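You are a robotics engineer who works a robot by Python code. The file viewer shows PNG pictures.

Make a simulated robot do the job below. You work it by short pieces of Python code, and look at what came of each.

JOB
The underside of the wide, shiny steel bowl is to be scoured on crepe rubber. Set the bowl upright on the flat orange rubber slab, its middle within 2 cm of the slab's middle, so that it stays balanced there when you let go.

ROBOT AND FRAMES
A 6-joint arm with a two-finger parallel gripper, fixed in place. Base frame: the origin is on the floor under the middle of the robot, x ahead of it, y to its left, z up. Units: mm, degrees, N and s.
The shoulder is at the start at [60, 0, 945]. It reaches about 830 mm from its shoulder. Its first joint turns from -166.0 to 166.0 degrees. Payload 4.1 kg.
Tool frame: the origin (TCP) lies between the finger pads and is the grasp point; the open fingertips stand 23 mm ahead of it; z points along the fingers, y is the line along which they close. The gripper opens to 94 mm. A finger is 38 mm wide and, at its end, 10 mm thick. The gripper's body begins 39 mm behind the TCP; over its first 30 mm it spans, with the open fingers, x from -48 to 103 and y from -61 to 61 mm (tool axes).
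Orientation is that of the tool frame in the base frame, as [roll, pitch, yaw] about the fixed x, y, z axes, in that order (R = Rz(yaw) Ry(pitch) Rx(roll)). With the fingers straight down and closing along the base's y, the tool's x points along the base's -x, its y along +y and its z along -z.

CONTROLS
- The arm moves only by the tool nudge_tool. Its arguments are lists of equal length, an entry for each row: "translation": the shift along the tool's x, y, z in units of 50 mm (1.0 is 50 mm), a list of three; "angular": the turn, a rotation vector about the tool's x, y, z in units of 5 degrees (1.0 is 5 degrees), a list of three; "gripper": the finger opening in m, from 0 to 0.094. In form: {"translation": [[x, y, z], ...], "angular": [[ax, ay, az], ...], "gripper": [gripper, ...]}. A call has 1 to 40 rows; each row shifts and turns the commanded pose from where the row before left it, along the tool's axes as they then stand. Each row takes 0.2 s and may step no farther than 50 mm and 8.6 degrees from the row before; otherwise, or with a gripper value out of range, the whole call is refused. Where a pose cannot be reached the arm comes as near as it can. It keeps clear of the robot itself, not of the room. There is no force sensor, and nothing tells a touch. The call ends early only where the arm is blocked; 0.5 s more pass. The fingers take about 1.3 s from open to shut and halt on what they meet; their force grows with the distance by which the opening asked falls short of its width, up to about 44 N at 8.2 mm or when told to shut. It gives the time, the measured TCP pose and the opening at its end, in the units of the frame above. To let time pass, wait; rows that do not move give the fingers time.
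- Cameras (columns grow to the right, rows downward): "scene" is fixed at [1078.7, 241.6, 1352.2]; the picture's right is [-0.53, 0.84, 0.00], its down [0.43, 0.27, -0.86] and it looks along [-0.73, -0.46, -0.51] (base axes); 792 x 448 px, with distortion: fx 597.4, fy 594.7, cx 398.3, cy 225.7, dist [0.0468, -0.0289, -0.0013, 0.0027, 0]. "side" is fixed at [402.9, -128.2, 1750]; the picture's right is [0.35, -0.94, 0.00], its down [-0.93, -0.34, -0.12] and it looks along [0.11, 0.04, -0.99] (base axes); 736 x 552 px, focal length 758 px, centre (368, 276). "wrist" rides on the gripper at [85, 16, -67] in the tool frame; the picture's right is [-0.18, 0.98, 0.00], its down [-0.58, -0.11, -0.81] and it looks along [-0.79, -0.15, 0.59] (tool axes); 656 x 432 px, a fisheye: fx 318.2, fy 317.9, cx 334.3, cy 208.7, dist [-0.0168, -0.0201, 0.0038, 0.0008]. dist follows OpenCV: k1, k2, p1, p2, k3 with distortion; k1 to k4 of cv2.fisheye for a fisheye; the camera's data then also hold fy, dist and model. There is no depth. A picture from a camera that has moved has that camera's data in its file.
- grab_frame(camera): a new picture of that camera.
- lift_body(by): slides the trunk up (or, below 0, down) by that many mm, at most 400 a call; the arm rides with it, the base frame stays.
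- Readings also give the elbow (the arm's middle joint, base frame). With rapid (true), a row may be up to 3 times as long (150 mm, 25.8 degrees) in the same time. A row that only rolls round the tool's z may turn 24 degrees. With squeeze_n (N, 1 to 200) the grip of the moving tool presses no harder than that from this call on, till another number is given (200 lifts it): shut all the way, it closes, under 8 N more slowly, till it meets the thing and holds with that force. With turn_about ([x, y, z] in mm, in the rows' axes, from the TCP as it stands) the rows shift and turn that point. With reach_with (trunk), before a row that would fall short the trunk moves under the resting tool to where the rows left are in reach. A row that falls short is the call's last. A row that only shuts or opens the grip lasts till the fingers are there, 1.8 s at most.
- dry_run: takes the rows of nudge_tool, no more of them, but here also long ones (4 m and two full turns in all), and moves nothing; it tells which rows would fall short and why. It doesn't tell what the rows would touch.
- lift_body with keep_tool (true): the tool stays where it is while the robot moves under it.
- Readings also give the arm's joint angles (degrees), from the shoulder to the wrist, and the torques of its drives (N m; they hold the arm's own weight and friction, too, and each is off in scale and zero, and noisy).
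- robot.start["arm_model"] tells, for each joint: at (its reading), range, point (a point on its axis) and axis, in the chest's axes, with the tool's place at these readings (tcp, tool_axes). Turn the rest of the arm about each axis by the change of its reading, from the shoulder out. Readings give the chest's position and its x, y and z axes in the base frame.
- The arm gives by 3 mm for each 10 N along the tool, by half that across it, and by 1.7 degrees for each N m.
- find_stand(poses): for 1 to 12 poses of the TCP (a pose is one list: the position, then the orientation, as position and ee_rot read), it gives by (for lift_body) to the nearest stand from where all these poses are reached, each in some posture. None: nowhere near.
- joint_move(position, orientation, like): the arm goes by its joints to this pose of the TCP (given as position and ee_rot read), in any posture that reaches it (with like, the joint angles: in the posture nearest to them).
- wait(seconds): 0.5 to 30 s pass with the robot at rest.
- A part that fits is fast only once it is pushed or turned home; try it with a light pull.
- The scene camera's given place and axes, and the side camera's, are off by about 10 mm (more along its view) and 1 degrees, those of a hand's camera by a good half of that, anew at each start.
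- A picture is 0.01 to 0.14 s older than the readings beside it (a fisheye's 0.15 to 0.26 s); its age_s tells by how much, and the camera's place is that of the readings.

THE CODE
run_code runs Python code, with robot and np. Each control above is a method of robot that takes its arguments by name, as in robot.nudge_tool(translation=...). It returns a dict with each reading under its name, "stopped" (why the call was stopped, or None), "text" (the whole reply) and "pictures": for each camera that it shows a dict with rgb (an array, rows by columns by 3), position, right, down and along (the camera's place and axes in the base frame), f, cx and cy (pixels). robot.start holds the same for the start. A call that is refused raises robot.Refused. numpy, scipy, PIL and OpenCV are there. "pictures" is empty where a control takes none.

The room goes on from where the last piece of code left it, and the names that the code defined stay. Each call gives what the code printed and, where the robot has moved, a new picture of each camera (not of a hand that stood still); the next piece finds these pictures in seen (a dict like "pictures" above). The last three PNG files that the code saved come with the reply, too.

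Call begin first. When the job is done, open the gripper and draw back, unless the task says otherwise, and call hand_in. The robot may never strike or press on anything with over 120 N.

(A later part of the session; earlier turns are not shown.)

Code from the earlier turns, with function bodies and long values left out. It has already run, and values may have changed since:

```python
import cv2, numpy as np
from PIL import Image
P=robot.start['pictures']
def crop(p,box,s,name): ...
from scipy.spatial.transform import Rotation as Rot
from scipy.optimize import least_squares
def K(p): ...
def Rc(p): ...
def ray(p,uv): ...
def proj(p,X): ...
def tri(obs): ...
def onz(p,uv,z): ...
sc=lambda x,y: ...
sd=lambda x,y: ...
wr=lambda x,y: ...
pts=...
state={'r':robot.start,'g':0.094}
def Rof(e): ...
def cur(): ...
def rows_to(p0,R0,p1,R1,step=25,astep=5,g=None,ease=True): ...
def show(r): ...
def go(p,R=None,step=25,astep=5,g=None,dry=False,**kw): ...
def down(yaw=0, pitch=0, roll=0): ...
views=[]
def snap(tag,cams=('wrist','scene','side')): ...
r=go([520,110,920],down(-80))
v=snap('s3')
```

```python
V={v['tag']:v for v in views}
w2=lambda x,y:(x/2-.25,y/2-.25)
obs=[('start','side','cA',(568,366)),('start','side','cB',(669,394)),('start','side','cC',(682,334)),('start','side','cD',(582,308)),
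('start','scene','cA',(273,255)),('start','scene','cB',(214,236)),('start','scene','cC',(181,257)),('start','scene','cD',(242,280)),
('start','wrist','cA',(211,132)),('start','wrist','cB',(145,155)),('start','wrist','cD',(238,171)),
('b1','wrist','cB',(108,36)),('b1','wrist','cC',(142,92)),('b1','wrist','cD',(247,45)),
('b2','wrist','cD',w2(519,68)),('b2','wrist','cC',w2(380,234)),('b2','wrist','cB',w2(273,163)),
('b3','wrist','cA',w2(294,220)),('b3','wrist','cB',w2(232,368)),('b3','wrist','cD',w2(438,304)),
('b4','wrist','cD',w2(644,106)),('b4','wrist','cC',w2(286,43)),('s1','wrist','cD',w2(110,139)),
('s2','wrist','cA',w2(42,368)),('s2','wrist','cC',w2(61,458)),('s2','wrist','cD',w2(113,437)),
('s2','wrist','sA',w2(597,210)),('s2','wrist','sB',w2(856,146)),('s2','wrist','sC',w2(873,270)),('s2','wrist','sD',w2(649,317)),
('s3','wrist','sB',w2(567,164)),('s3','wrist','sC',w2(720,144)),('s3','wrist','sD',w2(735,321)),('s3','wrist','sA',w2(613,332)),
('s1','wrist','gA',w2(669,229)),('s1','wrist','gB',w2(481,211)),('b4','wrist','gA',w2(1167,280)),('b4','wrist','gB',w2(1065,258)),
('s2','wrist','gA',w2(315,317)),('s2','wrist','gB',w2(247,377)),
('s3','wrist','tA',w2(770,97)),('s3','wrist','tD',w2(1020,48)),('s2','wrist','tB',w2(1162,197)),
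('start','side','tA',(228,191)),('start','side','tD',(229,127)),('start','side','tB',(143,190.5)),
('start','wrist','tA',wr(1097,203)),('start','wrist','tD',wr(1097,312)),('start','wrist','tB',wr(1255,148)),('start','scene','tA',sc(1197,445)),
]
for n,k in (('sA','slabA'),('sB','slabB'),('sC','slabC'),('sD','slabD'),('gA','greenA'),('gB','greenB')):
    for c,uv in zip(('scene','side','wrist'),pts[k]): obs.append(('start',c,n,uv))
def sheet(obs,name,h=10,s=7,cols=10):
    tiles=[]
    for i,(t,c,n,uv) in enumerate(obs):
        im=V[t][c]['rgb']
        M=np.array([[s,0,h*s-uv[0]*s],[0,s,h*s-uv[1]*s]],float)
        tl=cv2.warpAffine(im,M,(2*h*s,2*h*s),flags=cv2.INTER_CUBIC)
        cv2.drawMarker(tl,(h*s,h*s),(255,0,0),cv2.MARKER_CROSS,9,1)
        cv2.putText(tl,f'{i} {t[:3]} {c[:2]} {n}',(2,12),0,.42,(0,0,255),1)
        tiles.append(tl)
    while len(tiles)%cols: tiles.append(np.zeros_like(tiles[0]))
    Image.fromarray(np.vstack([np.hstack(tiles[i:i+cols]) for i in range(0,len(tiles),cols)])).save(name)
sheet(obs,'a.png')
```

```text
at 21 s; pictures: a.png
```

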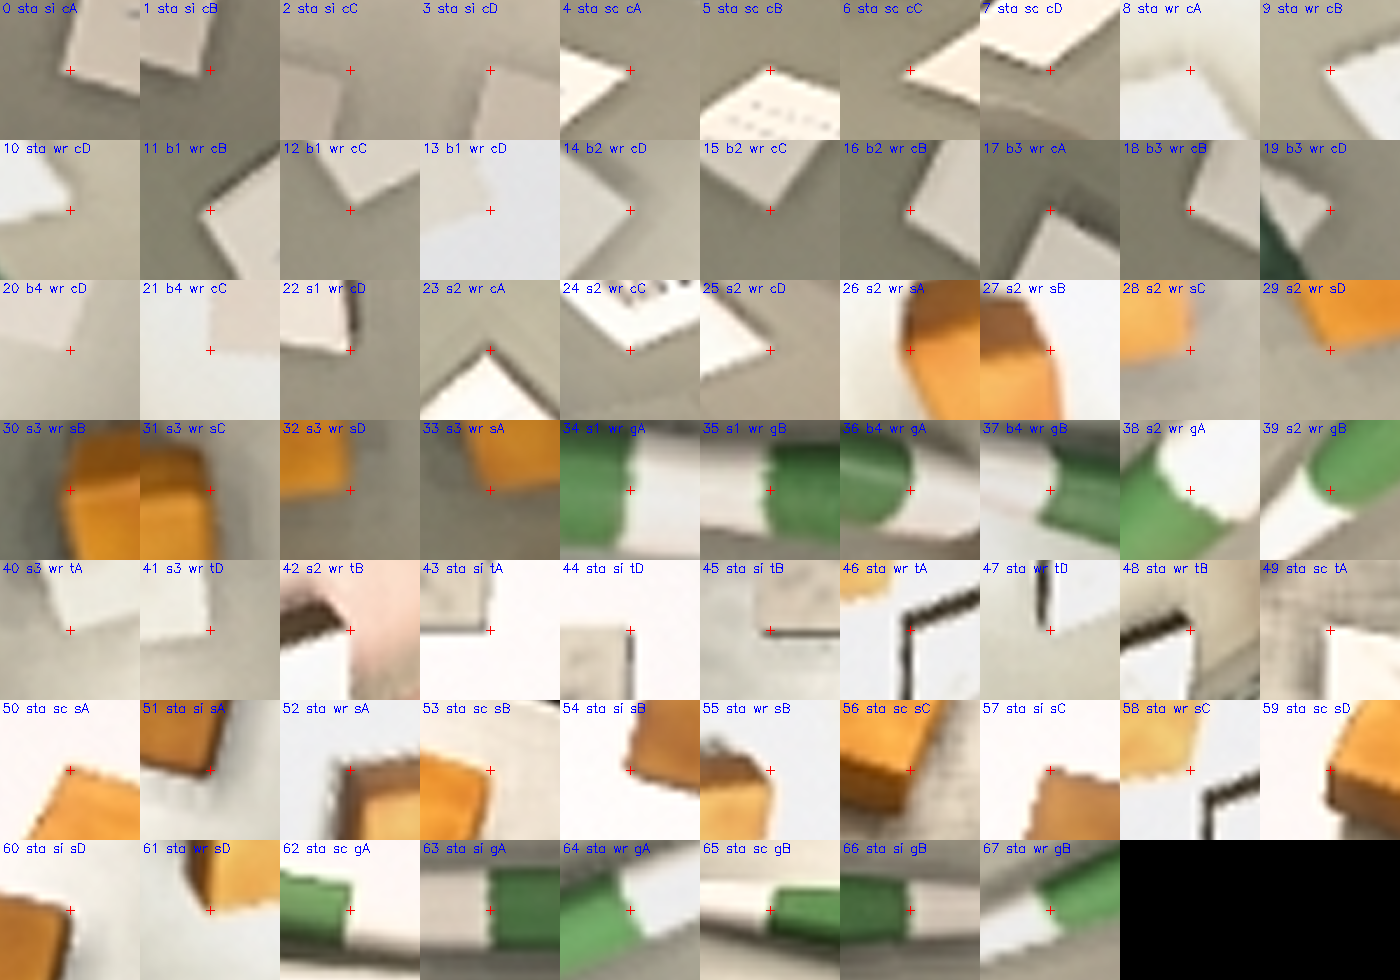

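```python
corr={0:(-8,4),1:(-12,7),2:(-5,8),3:(-4,2),8:(2,-5),10:(2,-3),11:(-10,5),12:(5,-4),13:(3,-6),16:(-5,4),26:(-6,2),27:(0,-2),52:(-7,18),55:(0,13),51:(-3,0),18:(-4,0),19:(3,-4),23:(0,4),43:(-5,-3),45:(-5,0),57:(-5,0),54:(-5,-3),30:(-5,0),31:(-2,4),7:(-3,-2)}
obs2=[(t,c,n,(uv[0]+corr.get(i,(0,0))[0]/7,uv[1]+corr.get(i,(0,0))[1]/7)) for i,(t,c,n,uv) in enumerate(obs)]
names=sorted({o[2] for o in obs2})
def adj(v,c,x):
    p=dict(v[c]); k={'wrist':0,'scene':6,'side':12}[c]; dt=x[k:k+3]; dr=x[k+3:k+6]
    R0=Rc(p); R=R0@Rot.from_rotvec(np.radians(dr)).as_matrix()
    p['position']=np.array(p['position'])+R0@dt; p['right'],p['down'],p['along']=R.T
    return p
w4=lambda x,y:(170+x/4-.375,40+y/4-.375)
rimobs={('b1','wrist'):[w4(*a) for a in[(690,248),(930,410),(680,600),(456,430),(520,535),(860,305),(550,290),(590,580),(770,588)]],
('b2','wrist'):[w2(*a) for a in[(790,73),(916,170),(785,289),(660,190),(690,250),(860,95),(720,92)]],
('b3','wrist'):[w2(*a) for a in[(710,343),(836,410),(700,493),(581,420),(630,362),(790,360)]],
('b4','wrist'):[w2(*a) for a in[(690,338),(820,412),(680,496),(557,418),(610,357),(770,358),(590,468)]],
('s1','wrist'):[w2(*a) for a in[(140,314),(102,348),(240,451),(273,425),(200,336),(150,415)]],
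('start','side'):[sd(*a) for a in[(1110,214),(1245,350),(1110,479),(973,346),(1010,438)]],
('start','scene'):[sc(*a) for a in[(90,203),(348,158),(250,101),(180,259),(130,143),(300,225)]]}
th=np.linspace(0,2*np.pi,361)
def circ(c,r,z): return np.c_[c[0]+r*np.cos(th),c[1]+r*np.sin(th),np.full_like(th,z)]
def cdist(uvs,pl):
    out=[]
    a=pl[:-1];d=pl[1:]-a
    for q in uvs:
        t=np.clip(((q-a)*d).sum(1)/(d*d).sum(1),0,1); e=q-(a+t[:,None]*d); n=np.linalg.norm(e,axis=1); i=n.argmin()
        out.append(n[i]*np.sign(d[i,0]*e[i,1]-d[i,1]*e[i,0]))
    return np.array(out)
X0=np.concatenate([tri([(V[t][c],uv) for t,c,m,uv in obs2 if m==n])[0] for n in names])
def res(x):
    X=dict(zip(names,x[22:].reshape(-1,3))); r=[]
    cams={}
    for t,c,n,uv in obs2:
        if (t,c) not in cams: cams[t,c]=adj(V[t],c,x)
        r+=list((proj(cams[t,c],X[n])[0]-uv)/(2 if n[0]=='g' else .7))
    for (t,c),u in rimobs.items():
        r+=list(cdist(np.array(u),proj(adj(V[t],c,x),circ(x[18:20],x[20],x[21])))/.7)
    r+=list(x[:18]/np.array([4,4,4,.5,.5,.5]+[7,7,12,.8,.8,.8]*2))
    zs=[X[n][2] for n in('cA','cB','cC','cD')]; r+=list((zs-np.mean(zs))/.3)
    zs=[X[n][2] for n in('sA','sB','sC','sD')]; r+=list((zs-np.mean(zs))/.3)
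    return np.array(r)
sol=least_squares(res,np.r_[np.zeros(18),677,-291,53,842,X0],loss='soft_l1')
xc=sol.x; print(xc[:18].reshape(3,6).round(2)); print('rim',xc[18:22].round(1))
XX=dict(zip(names,xc[22:].reshape(-1,3)))
for n in names: print(n,XX[n].round(1))
print('rms',np.sqrt(np.mean(sol.fun**2)), np.abs(sol.fun).max())
C=np.linalg.inv(sol.jac.T@sol.jac); print(np.sqrt(np.diag(C))[:22].round(2))
slab=np.mean([XX[n] for n in('sA','sB','sC','sD')],0); print('slab',slab)
```

```text
[[ 0.7  -1.98 -4.29  0.05 -0.38  0.58]
 [ 6.81  5.07 12.58 -0.23  0.27 -0.14]
 [ 5.49  3.16  0.05 -0.03 -0.27  0.4 ]]
rim [ 670.4 -292.    54.5  842.5]
cA [ 487.1 -360.6  799.2]
cB [ 496.1 -487.2  799.2]
cC [ 572.9 -482.9  799.3]
cD [ 563.7 -355.5  799.2]
gA [ 514.8 -105.   806.3]
gB [ 539.7 -170.8  804.3]
sA [496.7  16.1 808.9]
sB [487.3  94.8 808.9]
sC [536.1 100.6 809.1]
sD [545.1  22.  808.9]
tA [551.6 115.9 803.5]
tB [514.  218.8 804.2]
tD [630.7 144.8 804.1]
rms 1.023494067916106 4.429832228561675
[0.47 3.57 2.65 0.13 0.09 0.08 4.57 4.97 3.11 0.28 0.29 0.18 6.15 6.31
 4.58 0.38 0.35 0.09 0.45 0.32 0.19 4.44]
slab [516.30487071  58.36687326 808.94894617]
at 21 s; pictures: none, as the robot has not moved
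```

```python
def tool2base(v,q): return v['pos']+v['R'].apply(q)
v=V['s3']
for q,uv in (([19,-46.9,23],(412,294)),([-19,-46.9,23],(483,402)),([19,46.9,23],(906,215)),([-19,46.9,23],(895,343))):
    print(w2(*uv),proj(v['wrist'],tool2base(v,q)).round(1),proj(adj(v,'wrist',xc),tool2base(v,q)).round(1))
r=go([470,60,900],down(-80,roll=0,pitch=0)*Rot.from_euler('x',-25,degrees=True))
print('tool z',cur()[1].apply([0,0,1]).round(2))
v=snap('s4'); Image.fromarray(v['wrist']['rgb']).resize((1312,864),Image.BICUBIC).save('a.png')
```

```text
(205.75, 146.75) [[205.2 138.6]] [[208.8 147.1]]
(241.25, 200.75) [[241.6 197.1]] [[244.8 202.7]]
(452.75, 107.25) [[452.5 101.2]] [[448.2 108.9]]
(447.25, 171.25) [[445.9 172.7]] [[443.1 177.3]]
{'t': 22.6, 'position': [470.2, 60.5, 902.3], 'ee_rot': [155.0, -0.1, 99.9], 'finger_gap': 93.8, 'stopped': None}
  q [-8.1, 4.5, 0.0, 126.1, 2.2, 24.4, 86.4] tq [0.23, -9.78, 0.03, -7.12, 0.01, -0.4, -0.03] chest [-0.5, -0.2, 945.5]
tool z [ 0.42  0.07 -0.91]
at 23 s; pictures: scene, wrist, side, a.png
```

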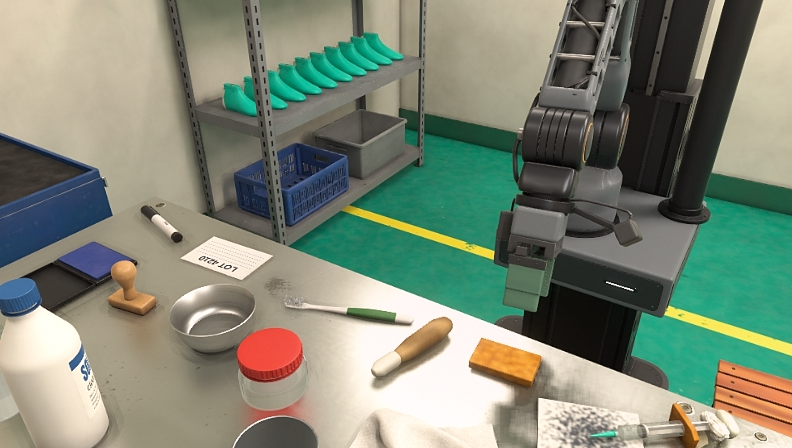

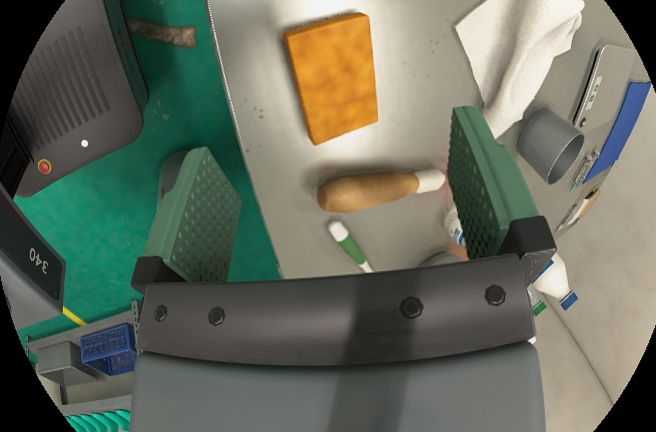

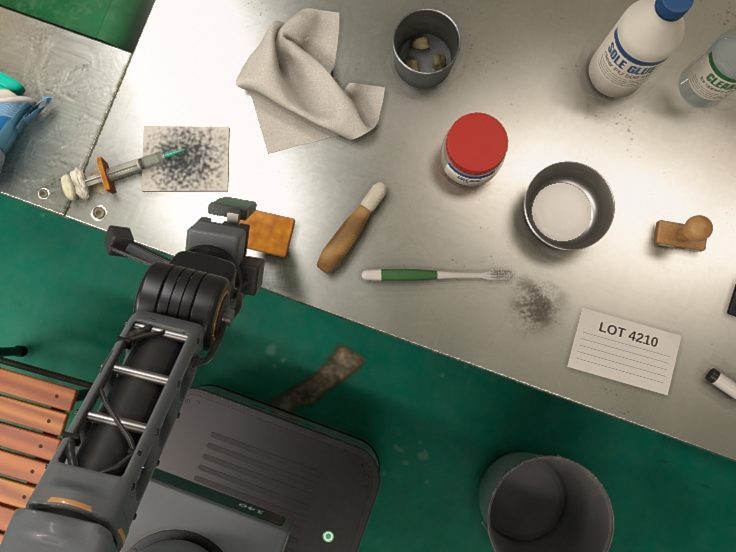

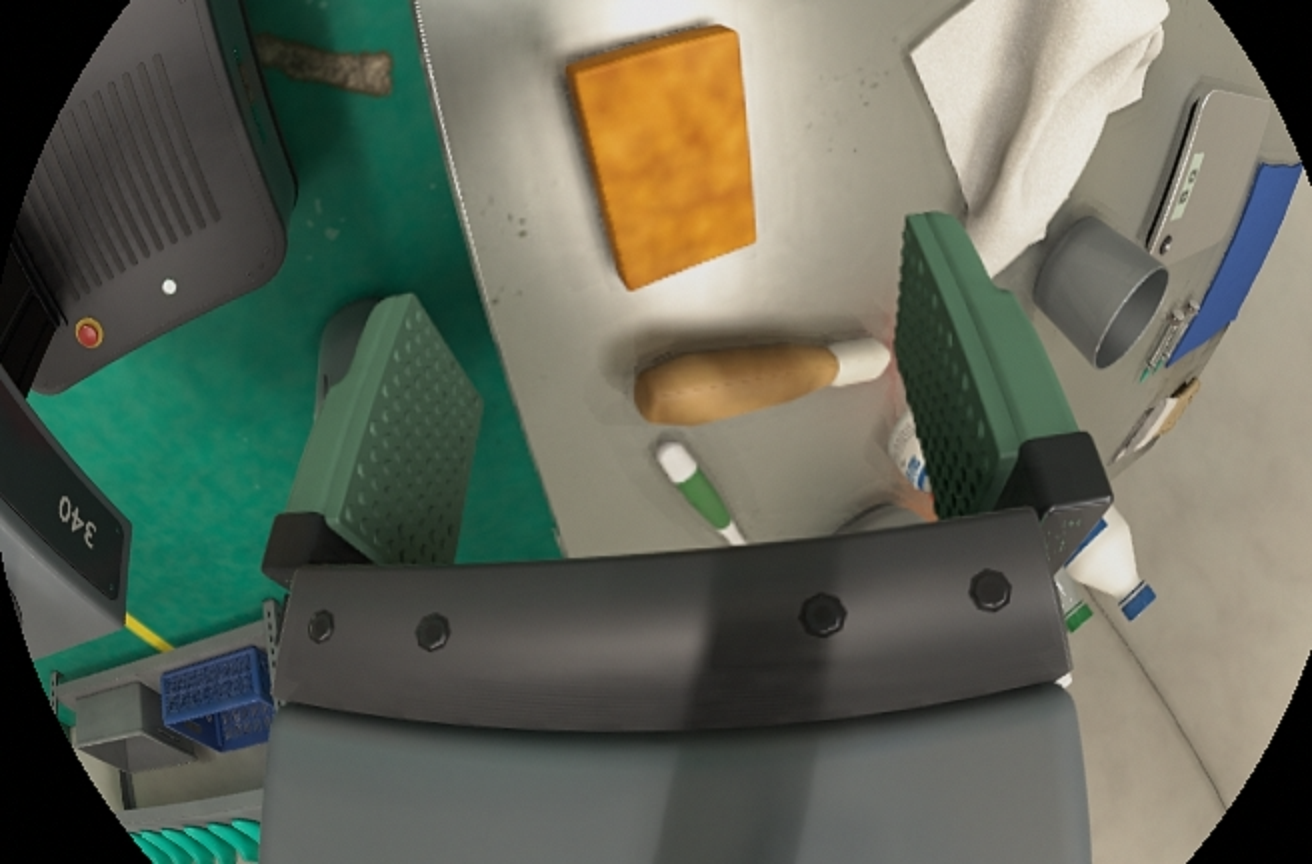

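```python
r=go([490,40,900],down(-10,pitch=25))
print('tool z',cur()[1].apply([0,0,1]).round(2))
v=snap('s5'); Image.fromarray(v['wrist']['rgb']).resize((1312,864),Image.BICUBIC).save('a.png')
```

```text
{'t': 27.1, 'position': [491.0, 40.8, 899.8], 'ee_rot': [179.3, -24.9, 170.2], 'finger_gap': 93.8, 'stopped': None}
  q [-3.0, 31.4, 0.0, 88.0, 6.0, 84.8, 11.1] tq [0.47, -16.35, 0.11, -6.72, 0.15, 0.6, -0.08] chest [-0.4, -0.2, 945.5]
tool z [-0.41  0.08 -0.91]
at 27 s; pictures: scene, wrist, side, a.png
```

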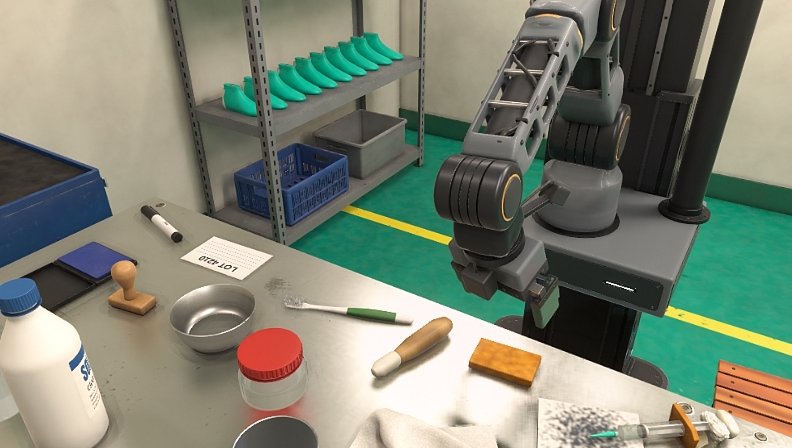

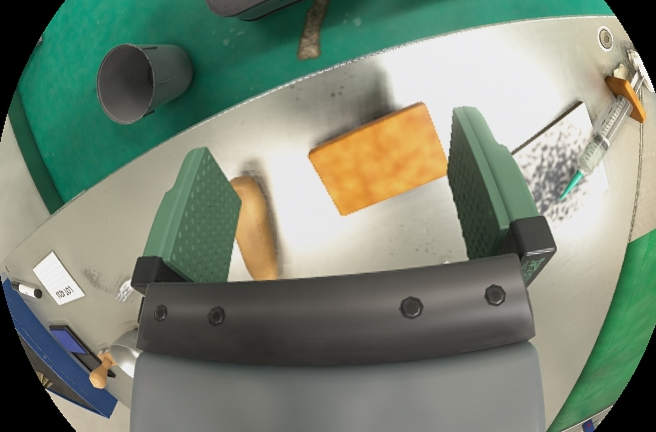

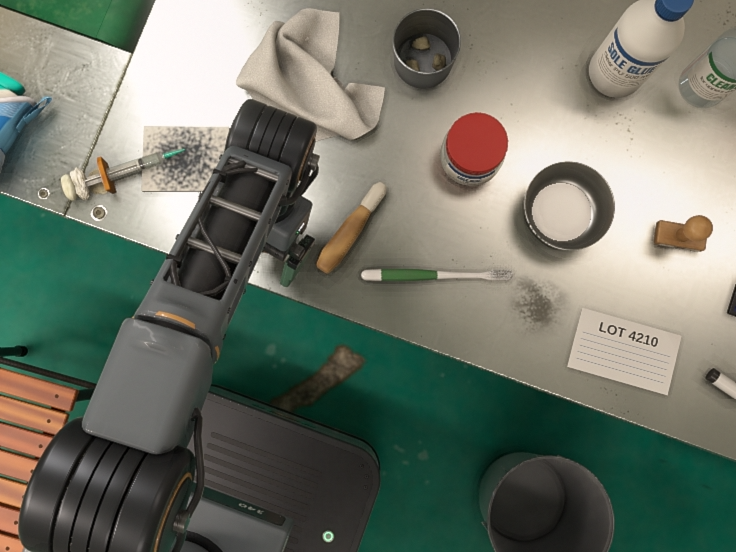

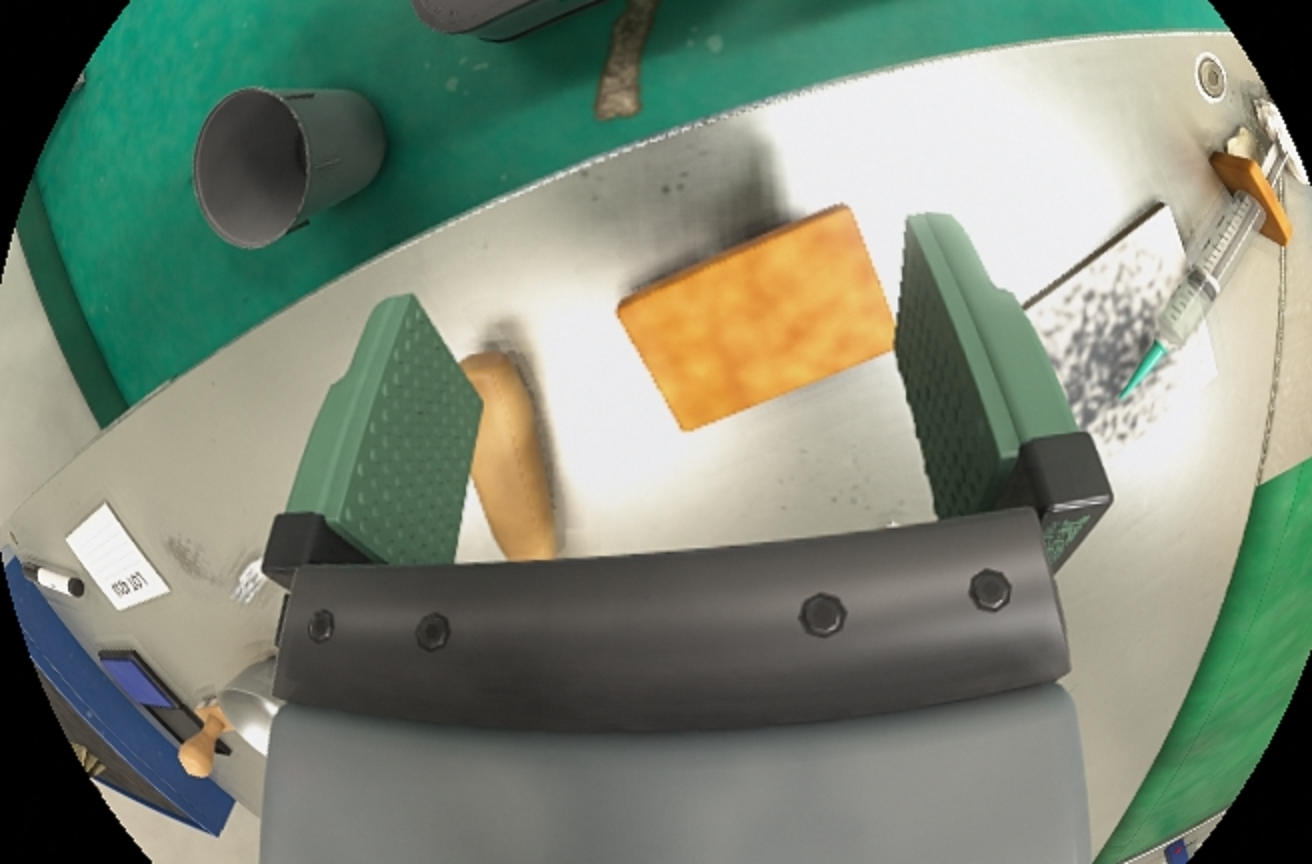

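```python
r=go([500,-200,930],down(-10,pitch=-10))
r=go([565,-275,880],down(-5,pitch=-22))
v=snap('b5'); Image.fromarray(v['wrist']['rgb']).resize((1312,864),Image.BICUBIC).save('a.png')
crop(v['wrist'],(230,70,470,230),6,'b.png')
```

```text
{'t': 30.1, 'position': [501.3, -200.9, 930.5], 'ee_rot': [-179.8, 9.8, 170.1], 'finger_gap': 93.8, 'stopped': None}
  q [25.4, 19.5, 0.0, 97.9, 3.0, 53.0, -17.0] tq [-0.34, -13.69, 0.17, -7.38, 0.0, -0.06, -0.01] chest [-0.4, -0.3, 945.5]
{'t': 31.9, 'position': [563.2, -273.4, 880.6], 'ee_rot': [-179.7, 22.0, 175.1], 'finger_gap': 93.8, 'stopped': None}
  q [31.4, 33.9, 0.0, 86.6, 14.5, 40.4, -35.9] tq [-0.04, -17.81, 0.11, -6.91, 0.24, -0.38, -0.06] chest [-0.4, -0.4, 945.5]
at 32 s; pictures: scene, wrist, side, a.png, b.png
```

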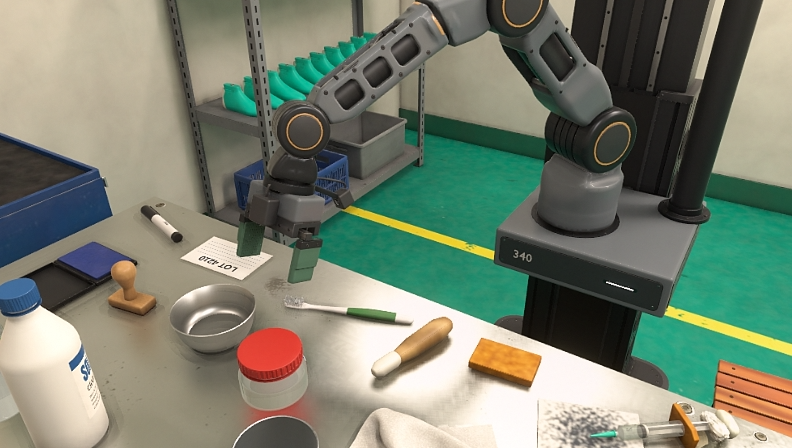

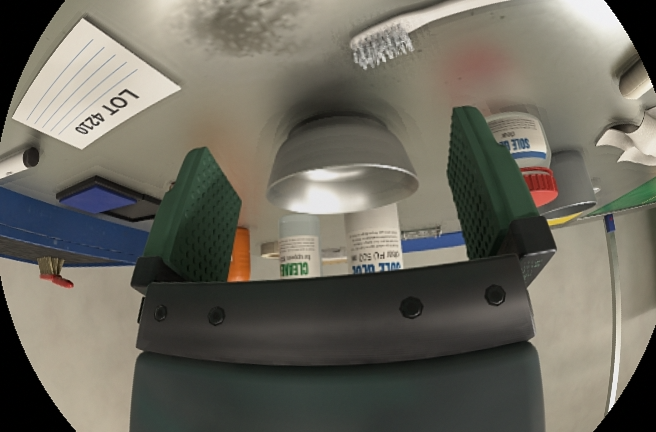

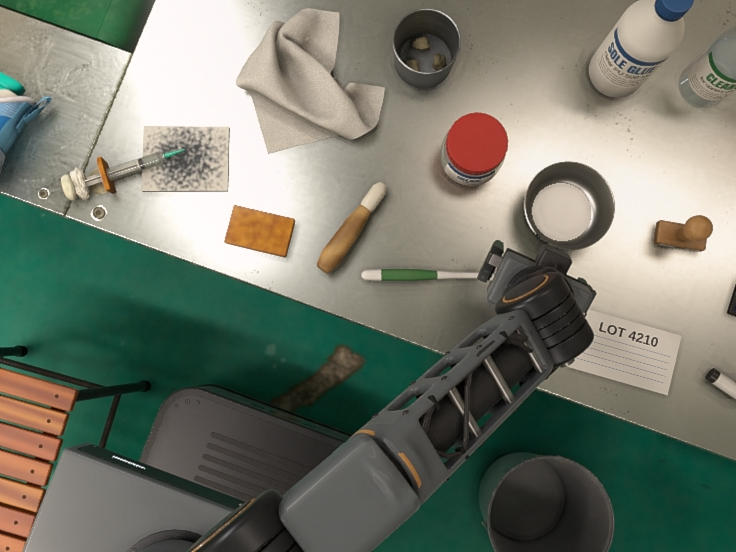

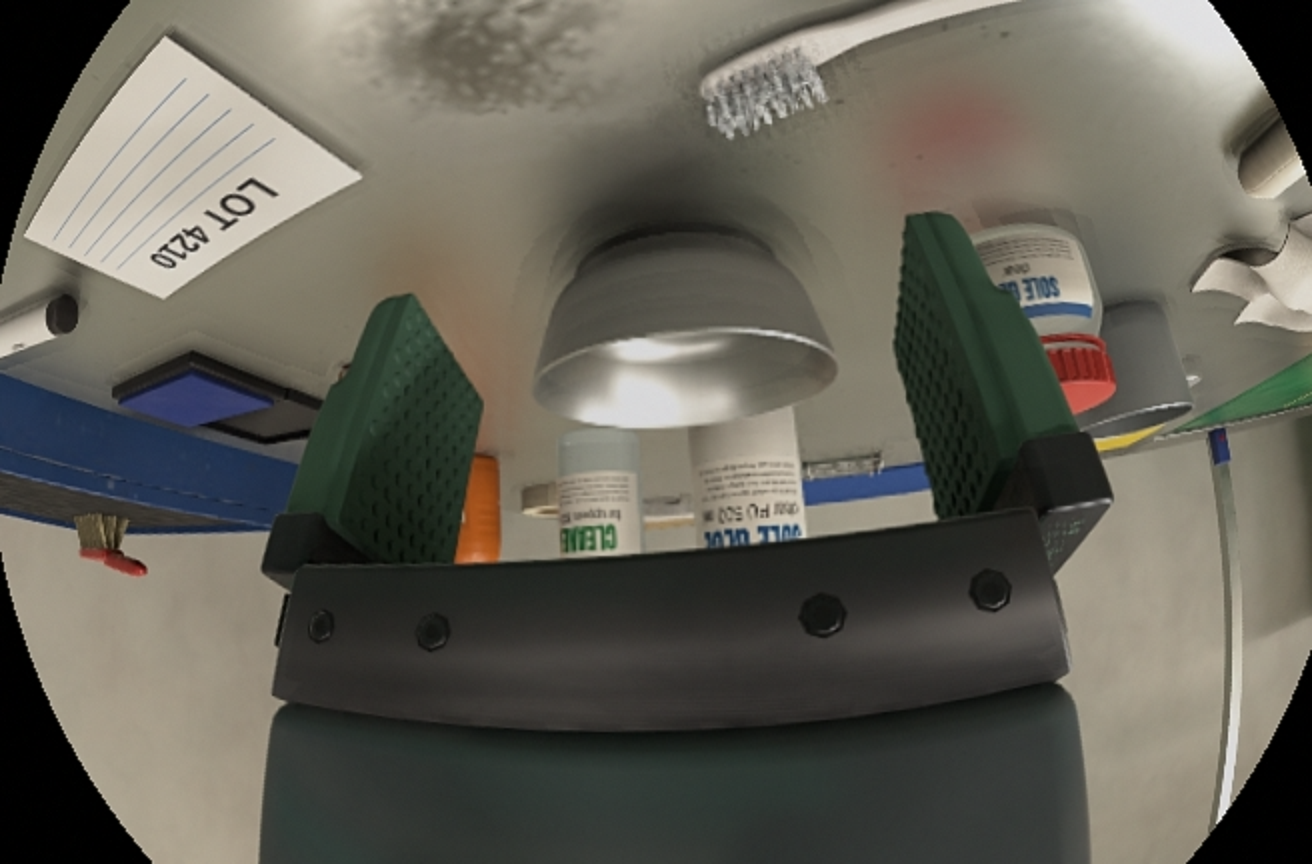

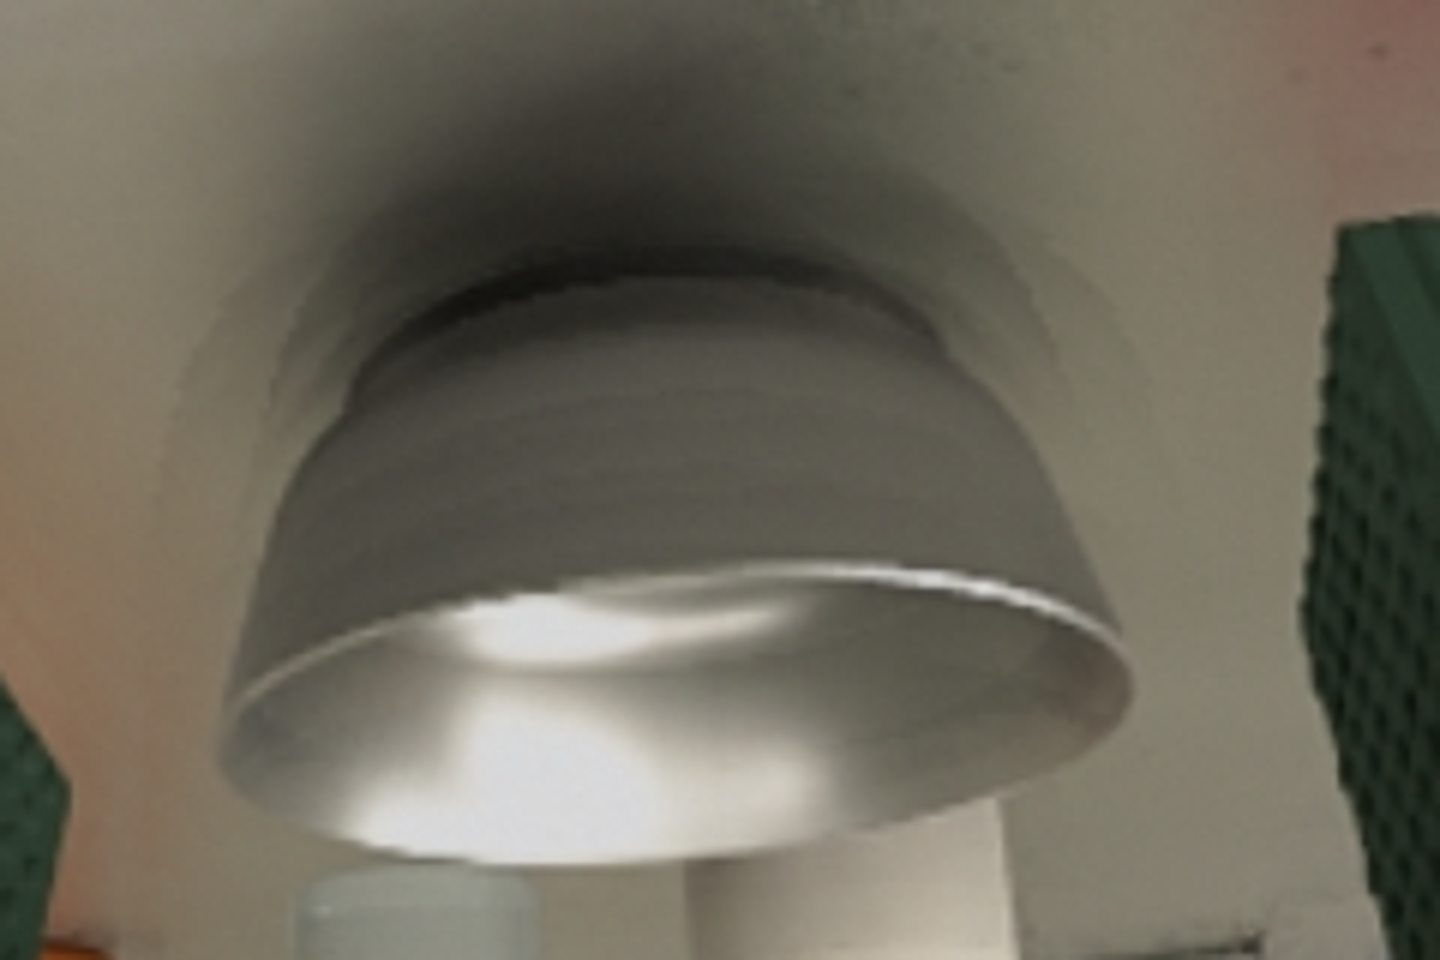

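```python
V={v['tag']:v for v in views}
w6=lambda x,y:(230+x/6-.417,70+y/6-.417)
new=[('s4','wrist','sB',w2(574,74)),('s4','wrist','sC',w2(737,36)),('s4','wrist','sD',w2(756,242)),('s4','wrist','sA',w2(631,291)),
('s5','wrist','sA',w2(617,314)),('s5','wrist','sB',w2(850,209)),('s5','wrist','sD',w2(686,432)),('s5','wrist','cA',w2(105,502)),('s5','wrist','cB',w2(66,539)),('s5','wrist','cC',w2(118,610)),('s5','wrist','cD',w2(170,590)),
('b5','wrist','cA',w2(165,36)),('b5','wrist','cB',w2(25,235)),('b5','wrist','cC',w2(163,298)),('b5','wrist','cD',w2(362,177))]
sheet(new,'a.png',cols=8)
obs2=obs2[:68]+new
rimobs[('b5','wrist')]=[w6(*a) for a in[(219,755),(1136,690),(580,865),(830,568),(1030,597),(350,637),(400,848),(900,823)]]
sol=least_squares(res,xc,loss='soft_l1'); xc=sol.x
print(xc[:18].reshape(3,6).round(2)); print('rim',xc[18:22].round(1))
XX=dict(zip(names,xc[22:].reshape(-1,3)))
for n in names: print(n,XX[n].round(1))
print('rms',np.sqrt(np.mean(sol.fun**2)), np.abs(sol.fun).max())
C=np.linalg.inv(sol.jac.T@sol.jac); print(np.sqrt(np.diag(C))[:22].round(2))
slab=np.mean([XX[n] for n in('sA','sB','sC','sD')],0); print('slab',slab)
v=V['s3']
for q,uv in (([19,-46.9,23],(412,294)),([-19,-46.9,23],(483,402)),([19,46.9,23],(906,215)),([-19,46.9,23],(895,343))):
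    print(w2(*uv),proj(adj(v,'wrist',xc),tool2base(v,q)).round(1))
# wall: for each silhouette ray, radius as function of z
pb=adj(V['b5'],'wrist',xc); bc=xc[18:20]
zs=np.arange(795,846,2.)
sil=[(232,700),(250,620),(275,530),(300,470),(340,418),(1115,625),(1075,535),(1040,462),(1000,400),(950,355),(700,276),(530,298),(860,297)]
tab=[]
for s_ in sil:
    tab.append([np.linalg.norm(onz(pb,w6(*s_),z)[:2]-bc) for z in zs])
tab=np.array(tab)
for i,z in enumerate(zs): print(z,tab[:5,i].min().round(1),tab[5:10,i].min().round(1),tab[10:,i].min().round(1))
pd=adj(V['start'],'side',xc)
print('floor',[np.linalg.norm(onz(pd,sd(*a),801)[:2]-bc).round(1) for a in[(1087,279),(1173,365),(1087,453),(998,365)]])
```

```text
[[ 0.56 -1.61 -5.84 -0.17 -0.39  0.48]
 [ 7.27  4.13 11.32 -0.17  0.25 -0.02]
 [ 7.71  4.02 -2.06  0.02 -0.38  0.38]]
rim [ 670.  -292.4   54.7  844.8]
cA [ 487.4 -360.8  802.3]
cB [ 496.4 -486.7  802.3]
cC [ 572.2 -482.8  802.3]
cD [ 563.3 -355.8  802.3]
gA [ 514.7 -105.4  808.1]
gB [ 539.6 -171.2  806.2]
sA [497.   15.8 810.6]
sB [487.4  94.8 810.6]
sC [535.9 100.3 810.7]
sD [545.3  21.7 810.7]
tA [551.5 115.9 804.6]
tB [514.  219.2 804.8]
tD [630.8 145.1 804.9]
rms 1.1279581227115874 4.382611308197966
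[0.4  0.7  0.52 0.1  0.08 0.07 4.52 3.58 2.1  0.25 0.29 0.17 6.56 6.52
 1.67 0.39 0.38 0.09 0.41 0.34 0.19 0.59]
slab [516.41010401  58.16945564 810.65948417]
(205.75, 146.75) [[210.7 145.6]]
(241.25, 200.75) [[246.  200.7]]
(452.75, 107.25) [[447.3 108.2]]
(447.25, 171.25) [[442.4 175.8]]
795.0 42.1 37.6 24.5
797.0 41.3 37.1 27.8
799.0 40.8 37.0 31.0
801.0 40.6 37.3 34.3
803.0 40.9 38.0 37.5
805.0 41.5 39.0 40.5
807.0 42.4 40.3 43.2
809.0 43.7 42.0 46.0
811.0 45.2 43.3 48.8
813.0 46.6 44.4 51.8
815.0 47.7 45.8 54.8
817.0 48.7 46.0 57.9
819.0 49.0 46.5 61.0
821.0 49.7 47.4 64.1
823.0 50.7 48.6 67.3
825.0 52.2 48.7 70.5
827.0 52.0 48.7 73.8
829.0 51.8 49.2 77.0
831.0 52.1 50.1 80.3
833.0 53.0 51.6 83.6
835.0 54.3 52.4 86.9
837.0 54.2 51.7 90.3
839.0 54.0 51.7 93.6
841.0 54.4 52.2 96.9
843.0 55.4 53.4 100.3
845.0 56.9 55.2 103.7
floor [np.float64(38.9), np.float64(38.7), np.float64(36.5), np.float64(35.6)]
at 32 s; pictures: a.png
```

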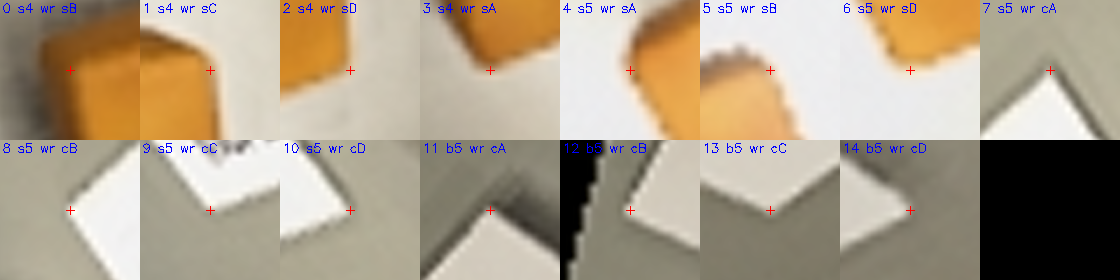

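```python
bc=xc[18:20].copy(); zr=xc[21]
az=-25.0; u=np.array([np.cos(np.radians(az)),np.sin(np.radians(az)),0])
Rg=down(az+90,roll=14.5)
pg=np.array([bc[0],bc[1],843.5])-51.9*u
print(pg,Rg.as_matrix().round(2))
pre=pg-55*Rg.apply([0,0,1])
r=go([570,-260,920],down(10,pitch=-10))
print(go(pre,Rg,dry=True))
r=go(pre,Rg,g=0.044)
v=snap('pre')
def overlay(v,c,curves,name,box=None,s=2):
    p=adj(v,c,xc); im=cv2.resize(p['rgb'],None,fx=s,fy=s,interpolation=cv2.INTER_CUBIC)
    for cu,col in curves:
        for q in proj(p,cu):
            cv2.circle(im,(int(round((q[0]+.5)*s-.5)),int(round((q[1]+.5)*s-.5))),1,col,-1)
    if box: im=im[box[1]*s:box[3]*s,box[0]*s:box[2]*s]
    Image.fromarray(im).save(name)
overlay(v,'wrist',[(circ(bc,54.7,zr)[::6],(255,0,0))],'a.png')
```

```text
[ 622.93353849 -270.5004521   843.5       ] [[-0.42 -0.88  0.23]
 [-0.91  0.41 -0.11]
 [ 0.   -0.25 -0.97]]
{'t': 33.7, 'position': [569.8, -261.2, 918.5], 'ee_rot': [179.9, 10.3, -170.1], 'finger_gap': 93.8, 'stopped': None}
  q [29.1, 37.5, 0.0, 71.9, 7.4, 62.8, -41.9] tq [0.49, -17.82, -0.06, -7.78, 0.23, -0.01, -0.13] chest [-0.3, -0.4, 945.5]
every row is in reach
{'t': 37.2, 'position': [611.5, -263.3, 899.4], 'ee_rot': [-165.4, 0.0, -115.1], 'finger_gap': 43.9, 'stopped': None}
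  q [25.7, 42.5, 0.0, 67.7, 0.2, 55.2, -90.6] tq [-0.17, -19.06, -0.1, -7.78, 0.01, -0.19, -0.03] chest [-0.4, -0.3, 945.5]
at 37 s; pictures: scene, wrist, side, a.png
```

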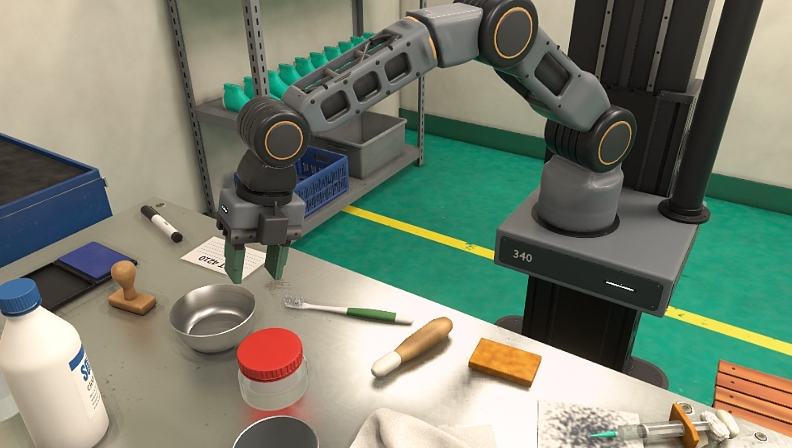

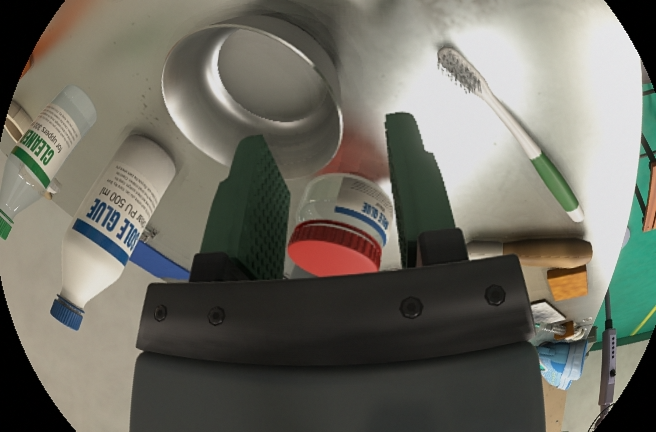

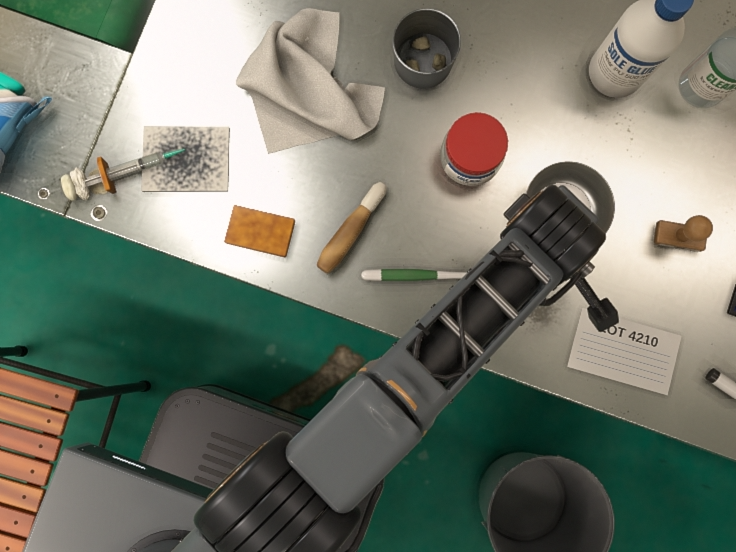

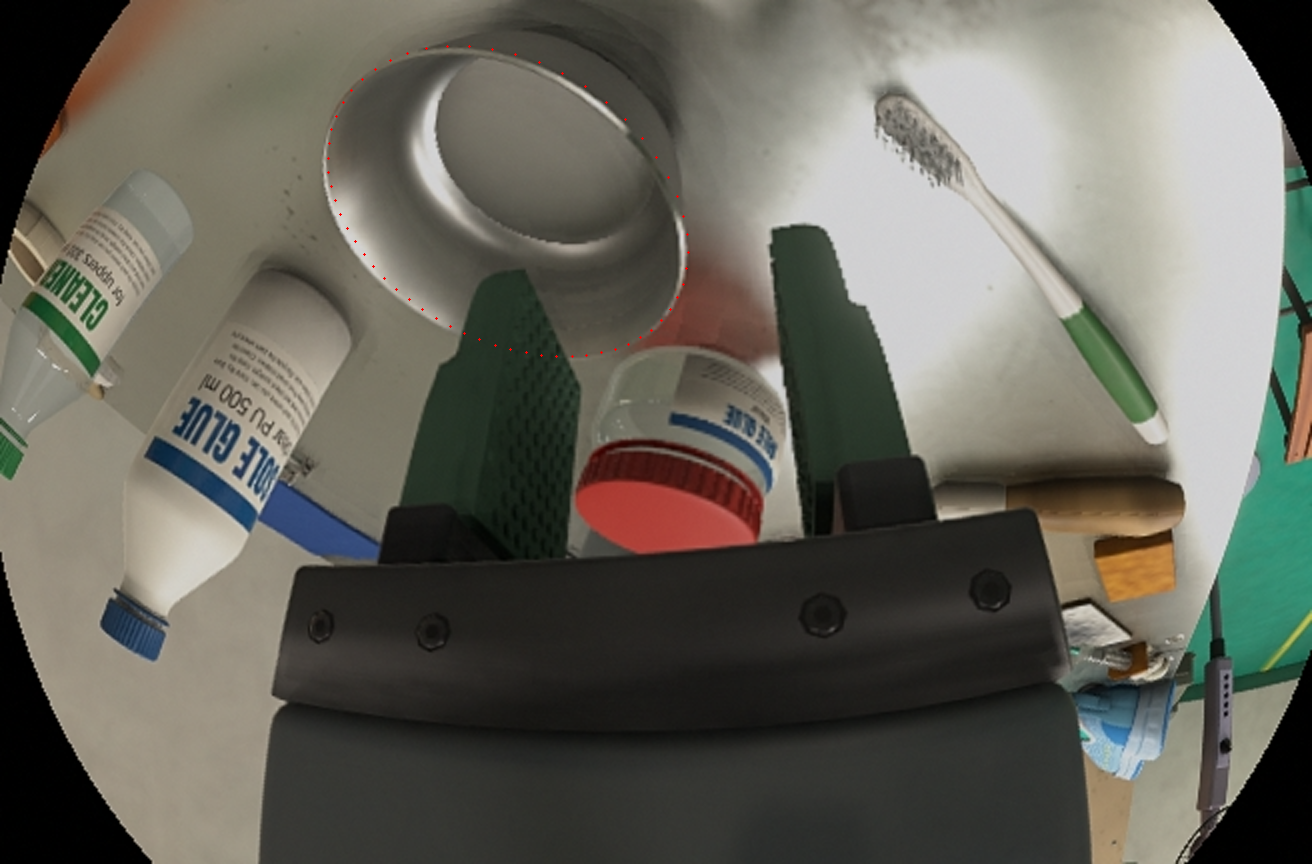

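```python
r=go(pg-20*Rg.apply([0,0,1]),Rg,g=0.030,step=10)
r=go(pg,Rg,step=6)
v=snap('atgrasp')
overlay(v,'wrist',[(circ(bc,54.7,zr)[::6],(255,0,0))],'a.png')
crop(v['scene'],(140,220,340,400),5,'b.png')
```

```text
{'t': 38.8, 'position': [617.5, -269.5, 862.3], 'ee_rot': [-165.4, 0.0, -114.7], 'finger_gap': 30.3, 'stopped': None}
  q [25.9, 46.5, 0.0, 67.1, 0.4, 51.8, -91.5] tq [0.16, -20.01, 0.11, -7.18, 0.02, -0.33, -0.07] chest [-0.4, -0.3, 945.5]
{'t': 40.4, 'position': [623.8, -271.4, 842.3], 'ee_rot': [-165.3, 0.0, -115.1], 'finger_gap': 30.3, 'stopped': None}
  q [25.7, 49.2, 0.0, 65.6, 0.2, 50.6, -90.6] tq [-0.09, -20.24, 0.07, -7.34, 0.02, -0.28, -0.05] chest [-0.3, -0.3, 945.5]
at 40 s; pictures: scene, wrist, side, a.png, b.png
```

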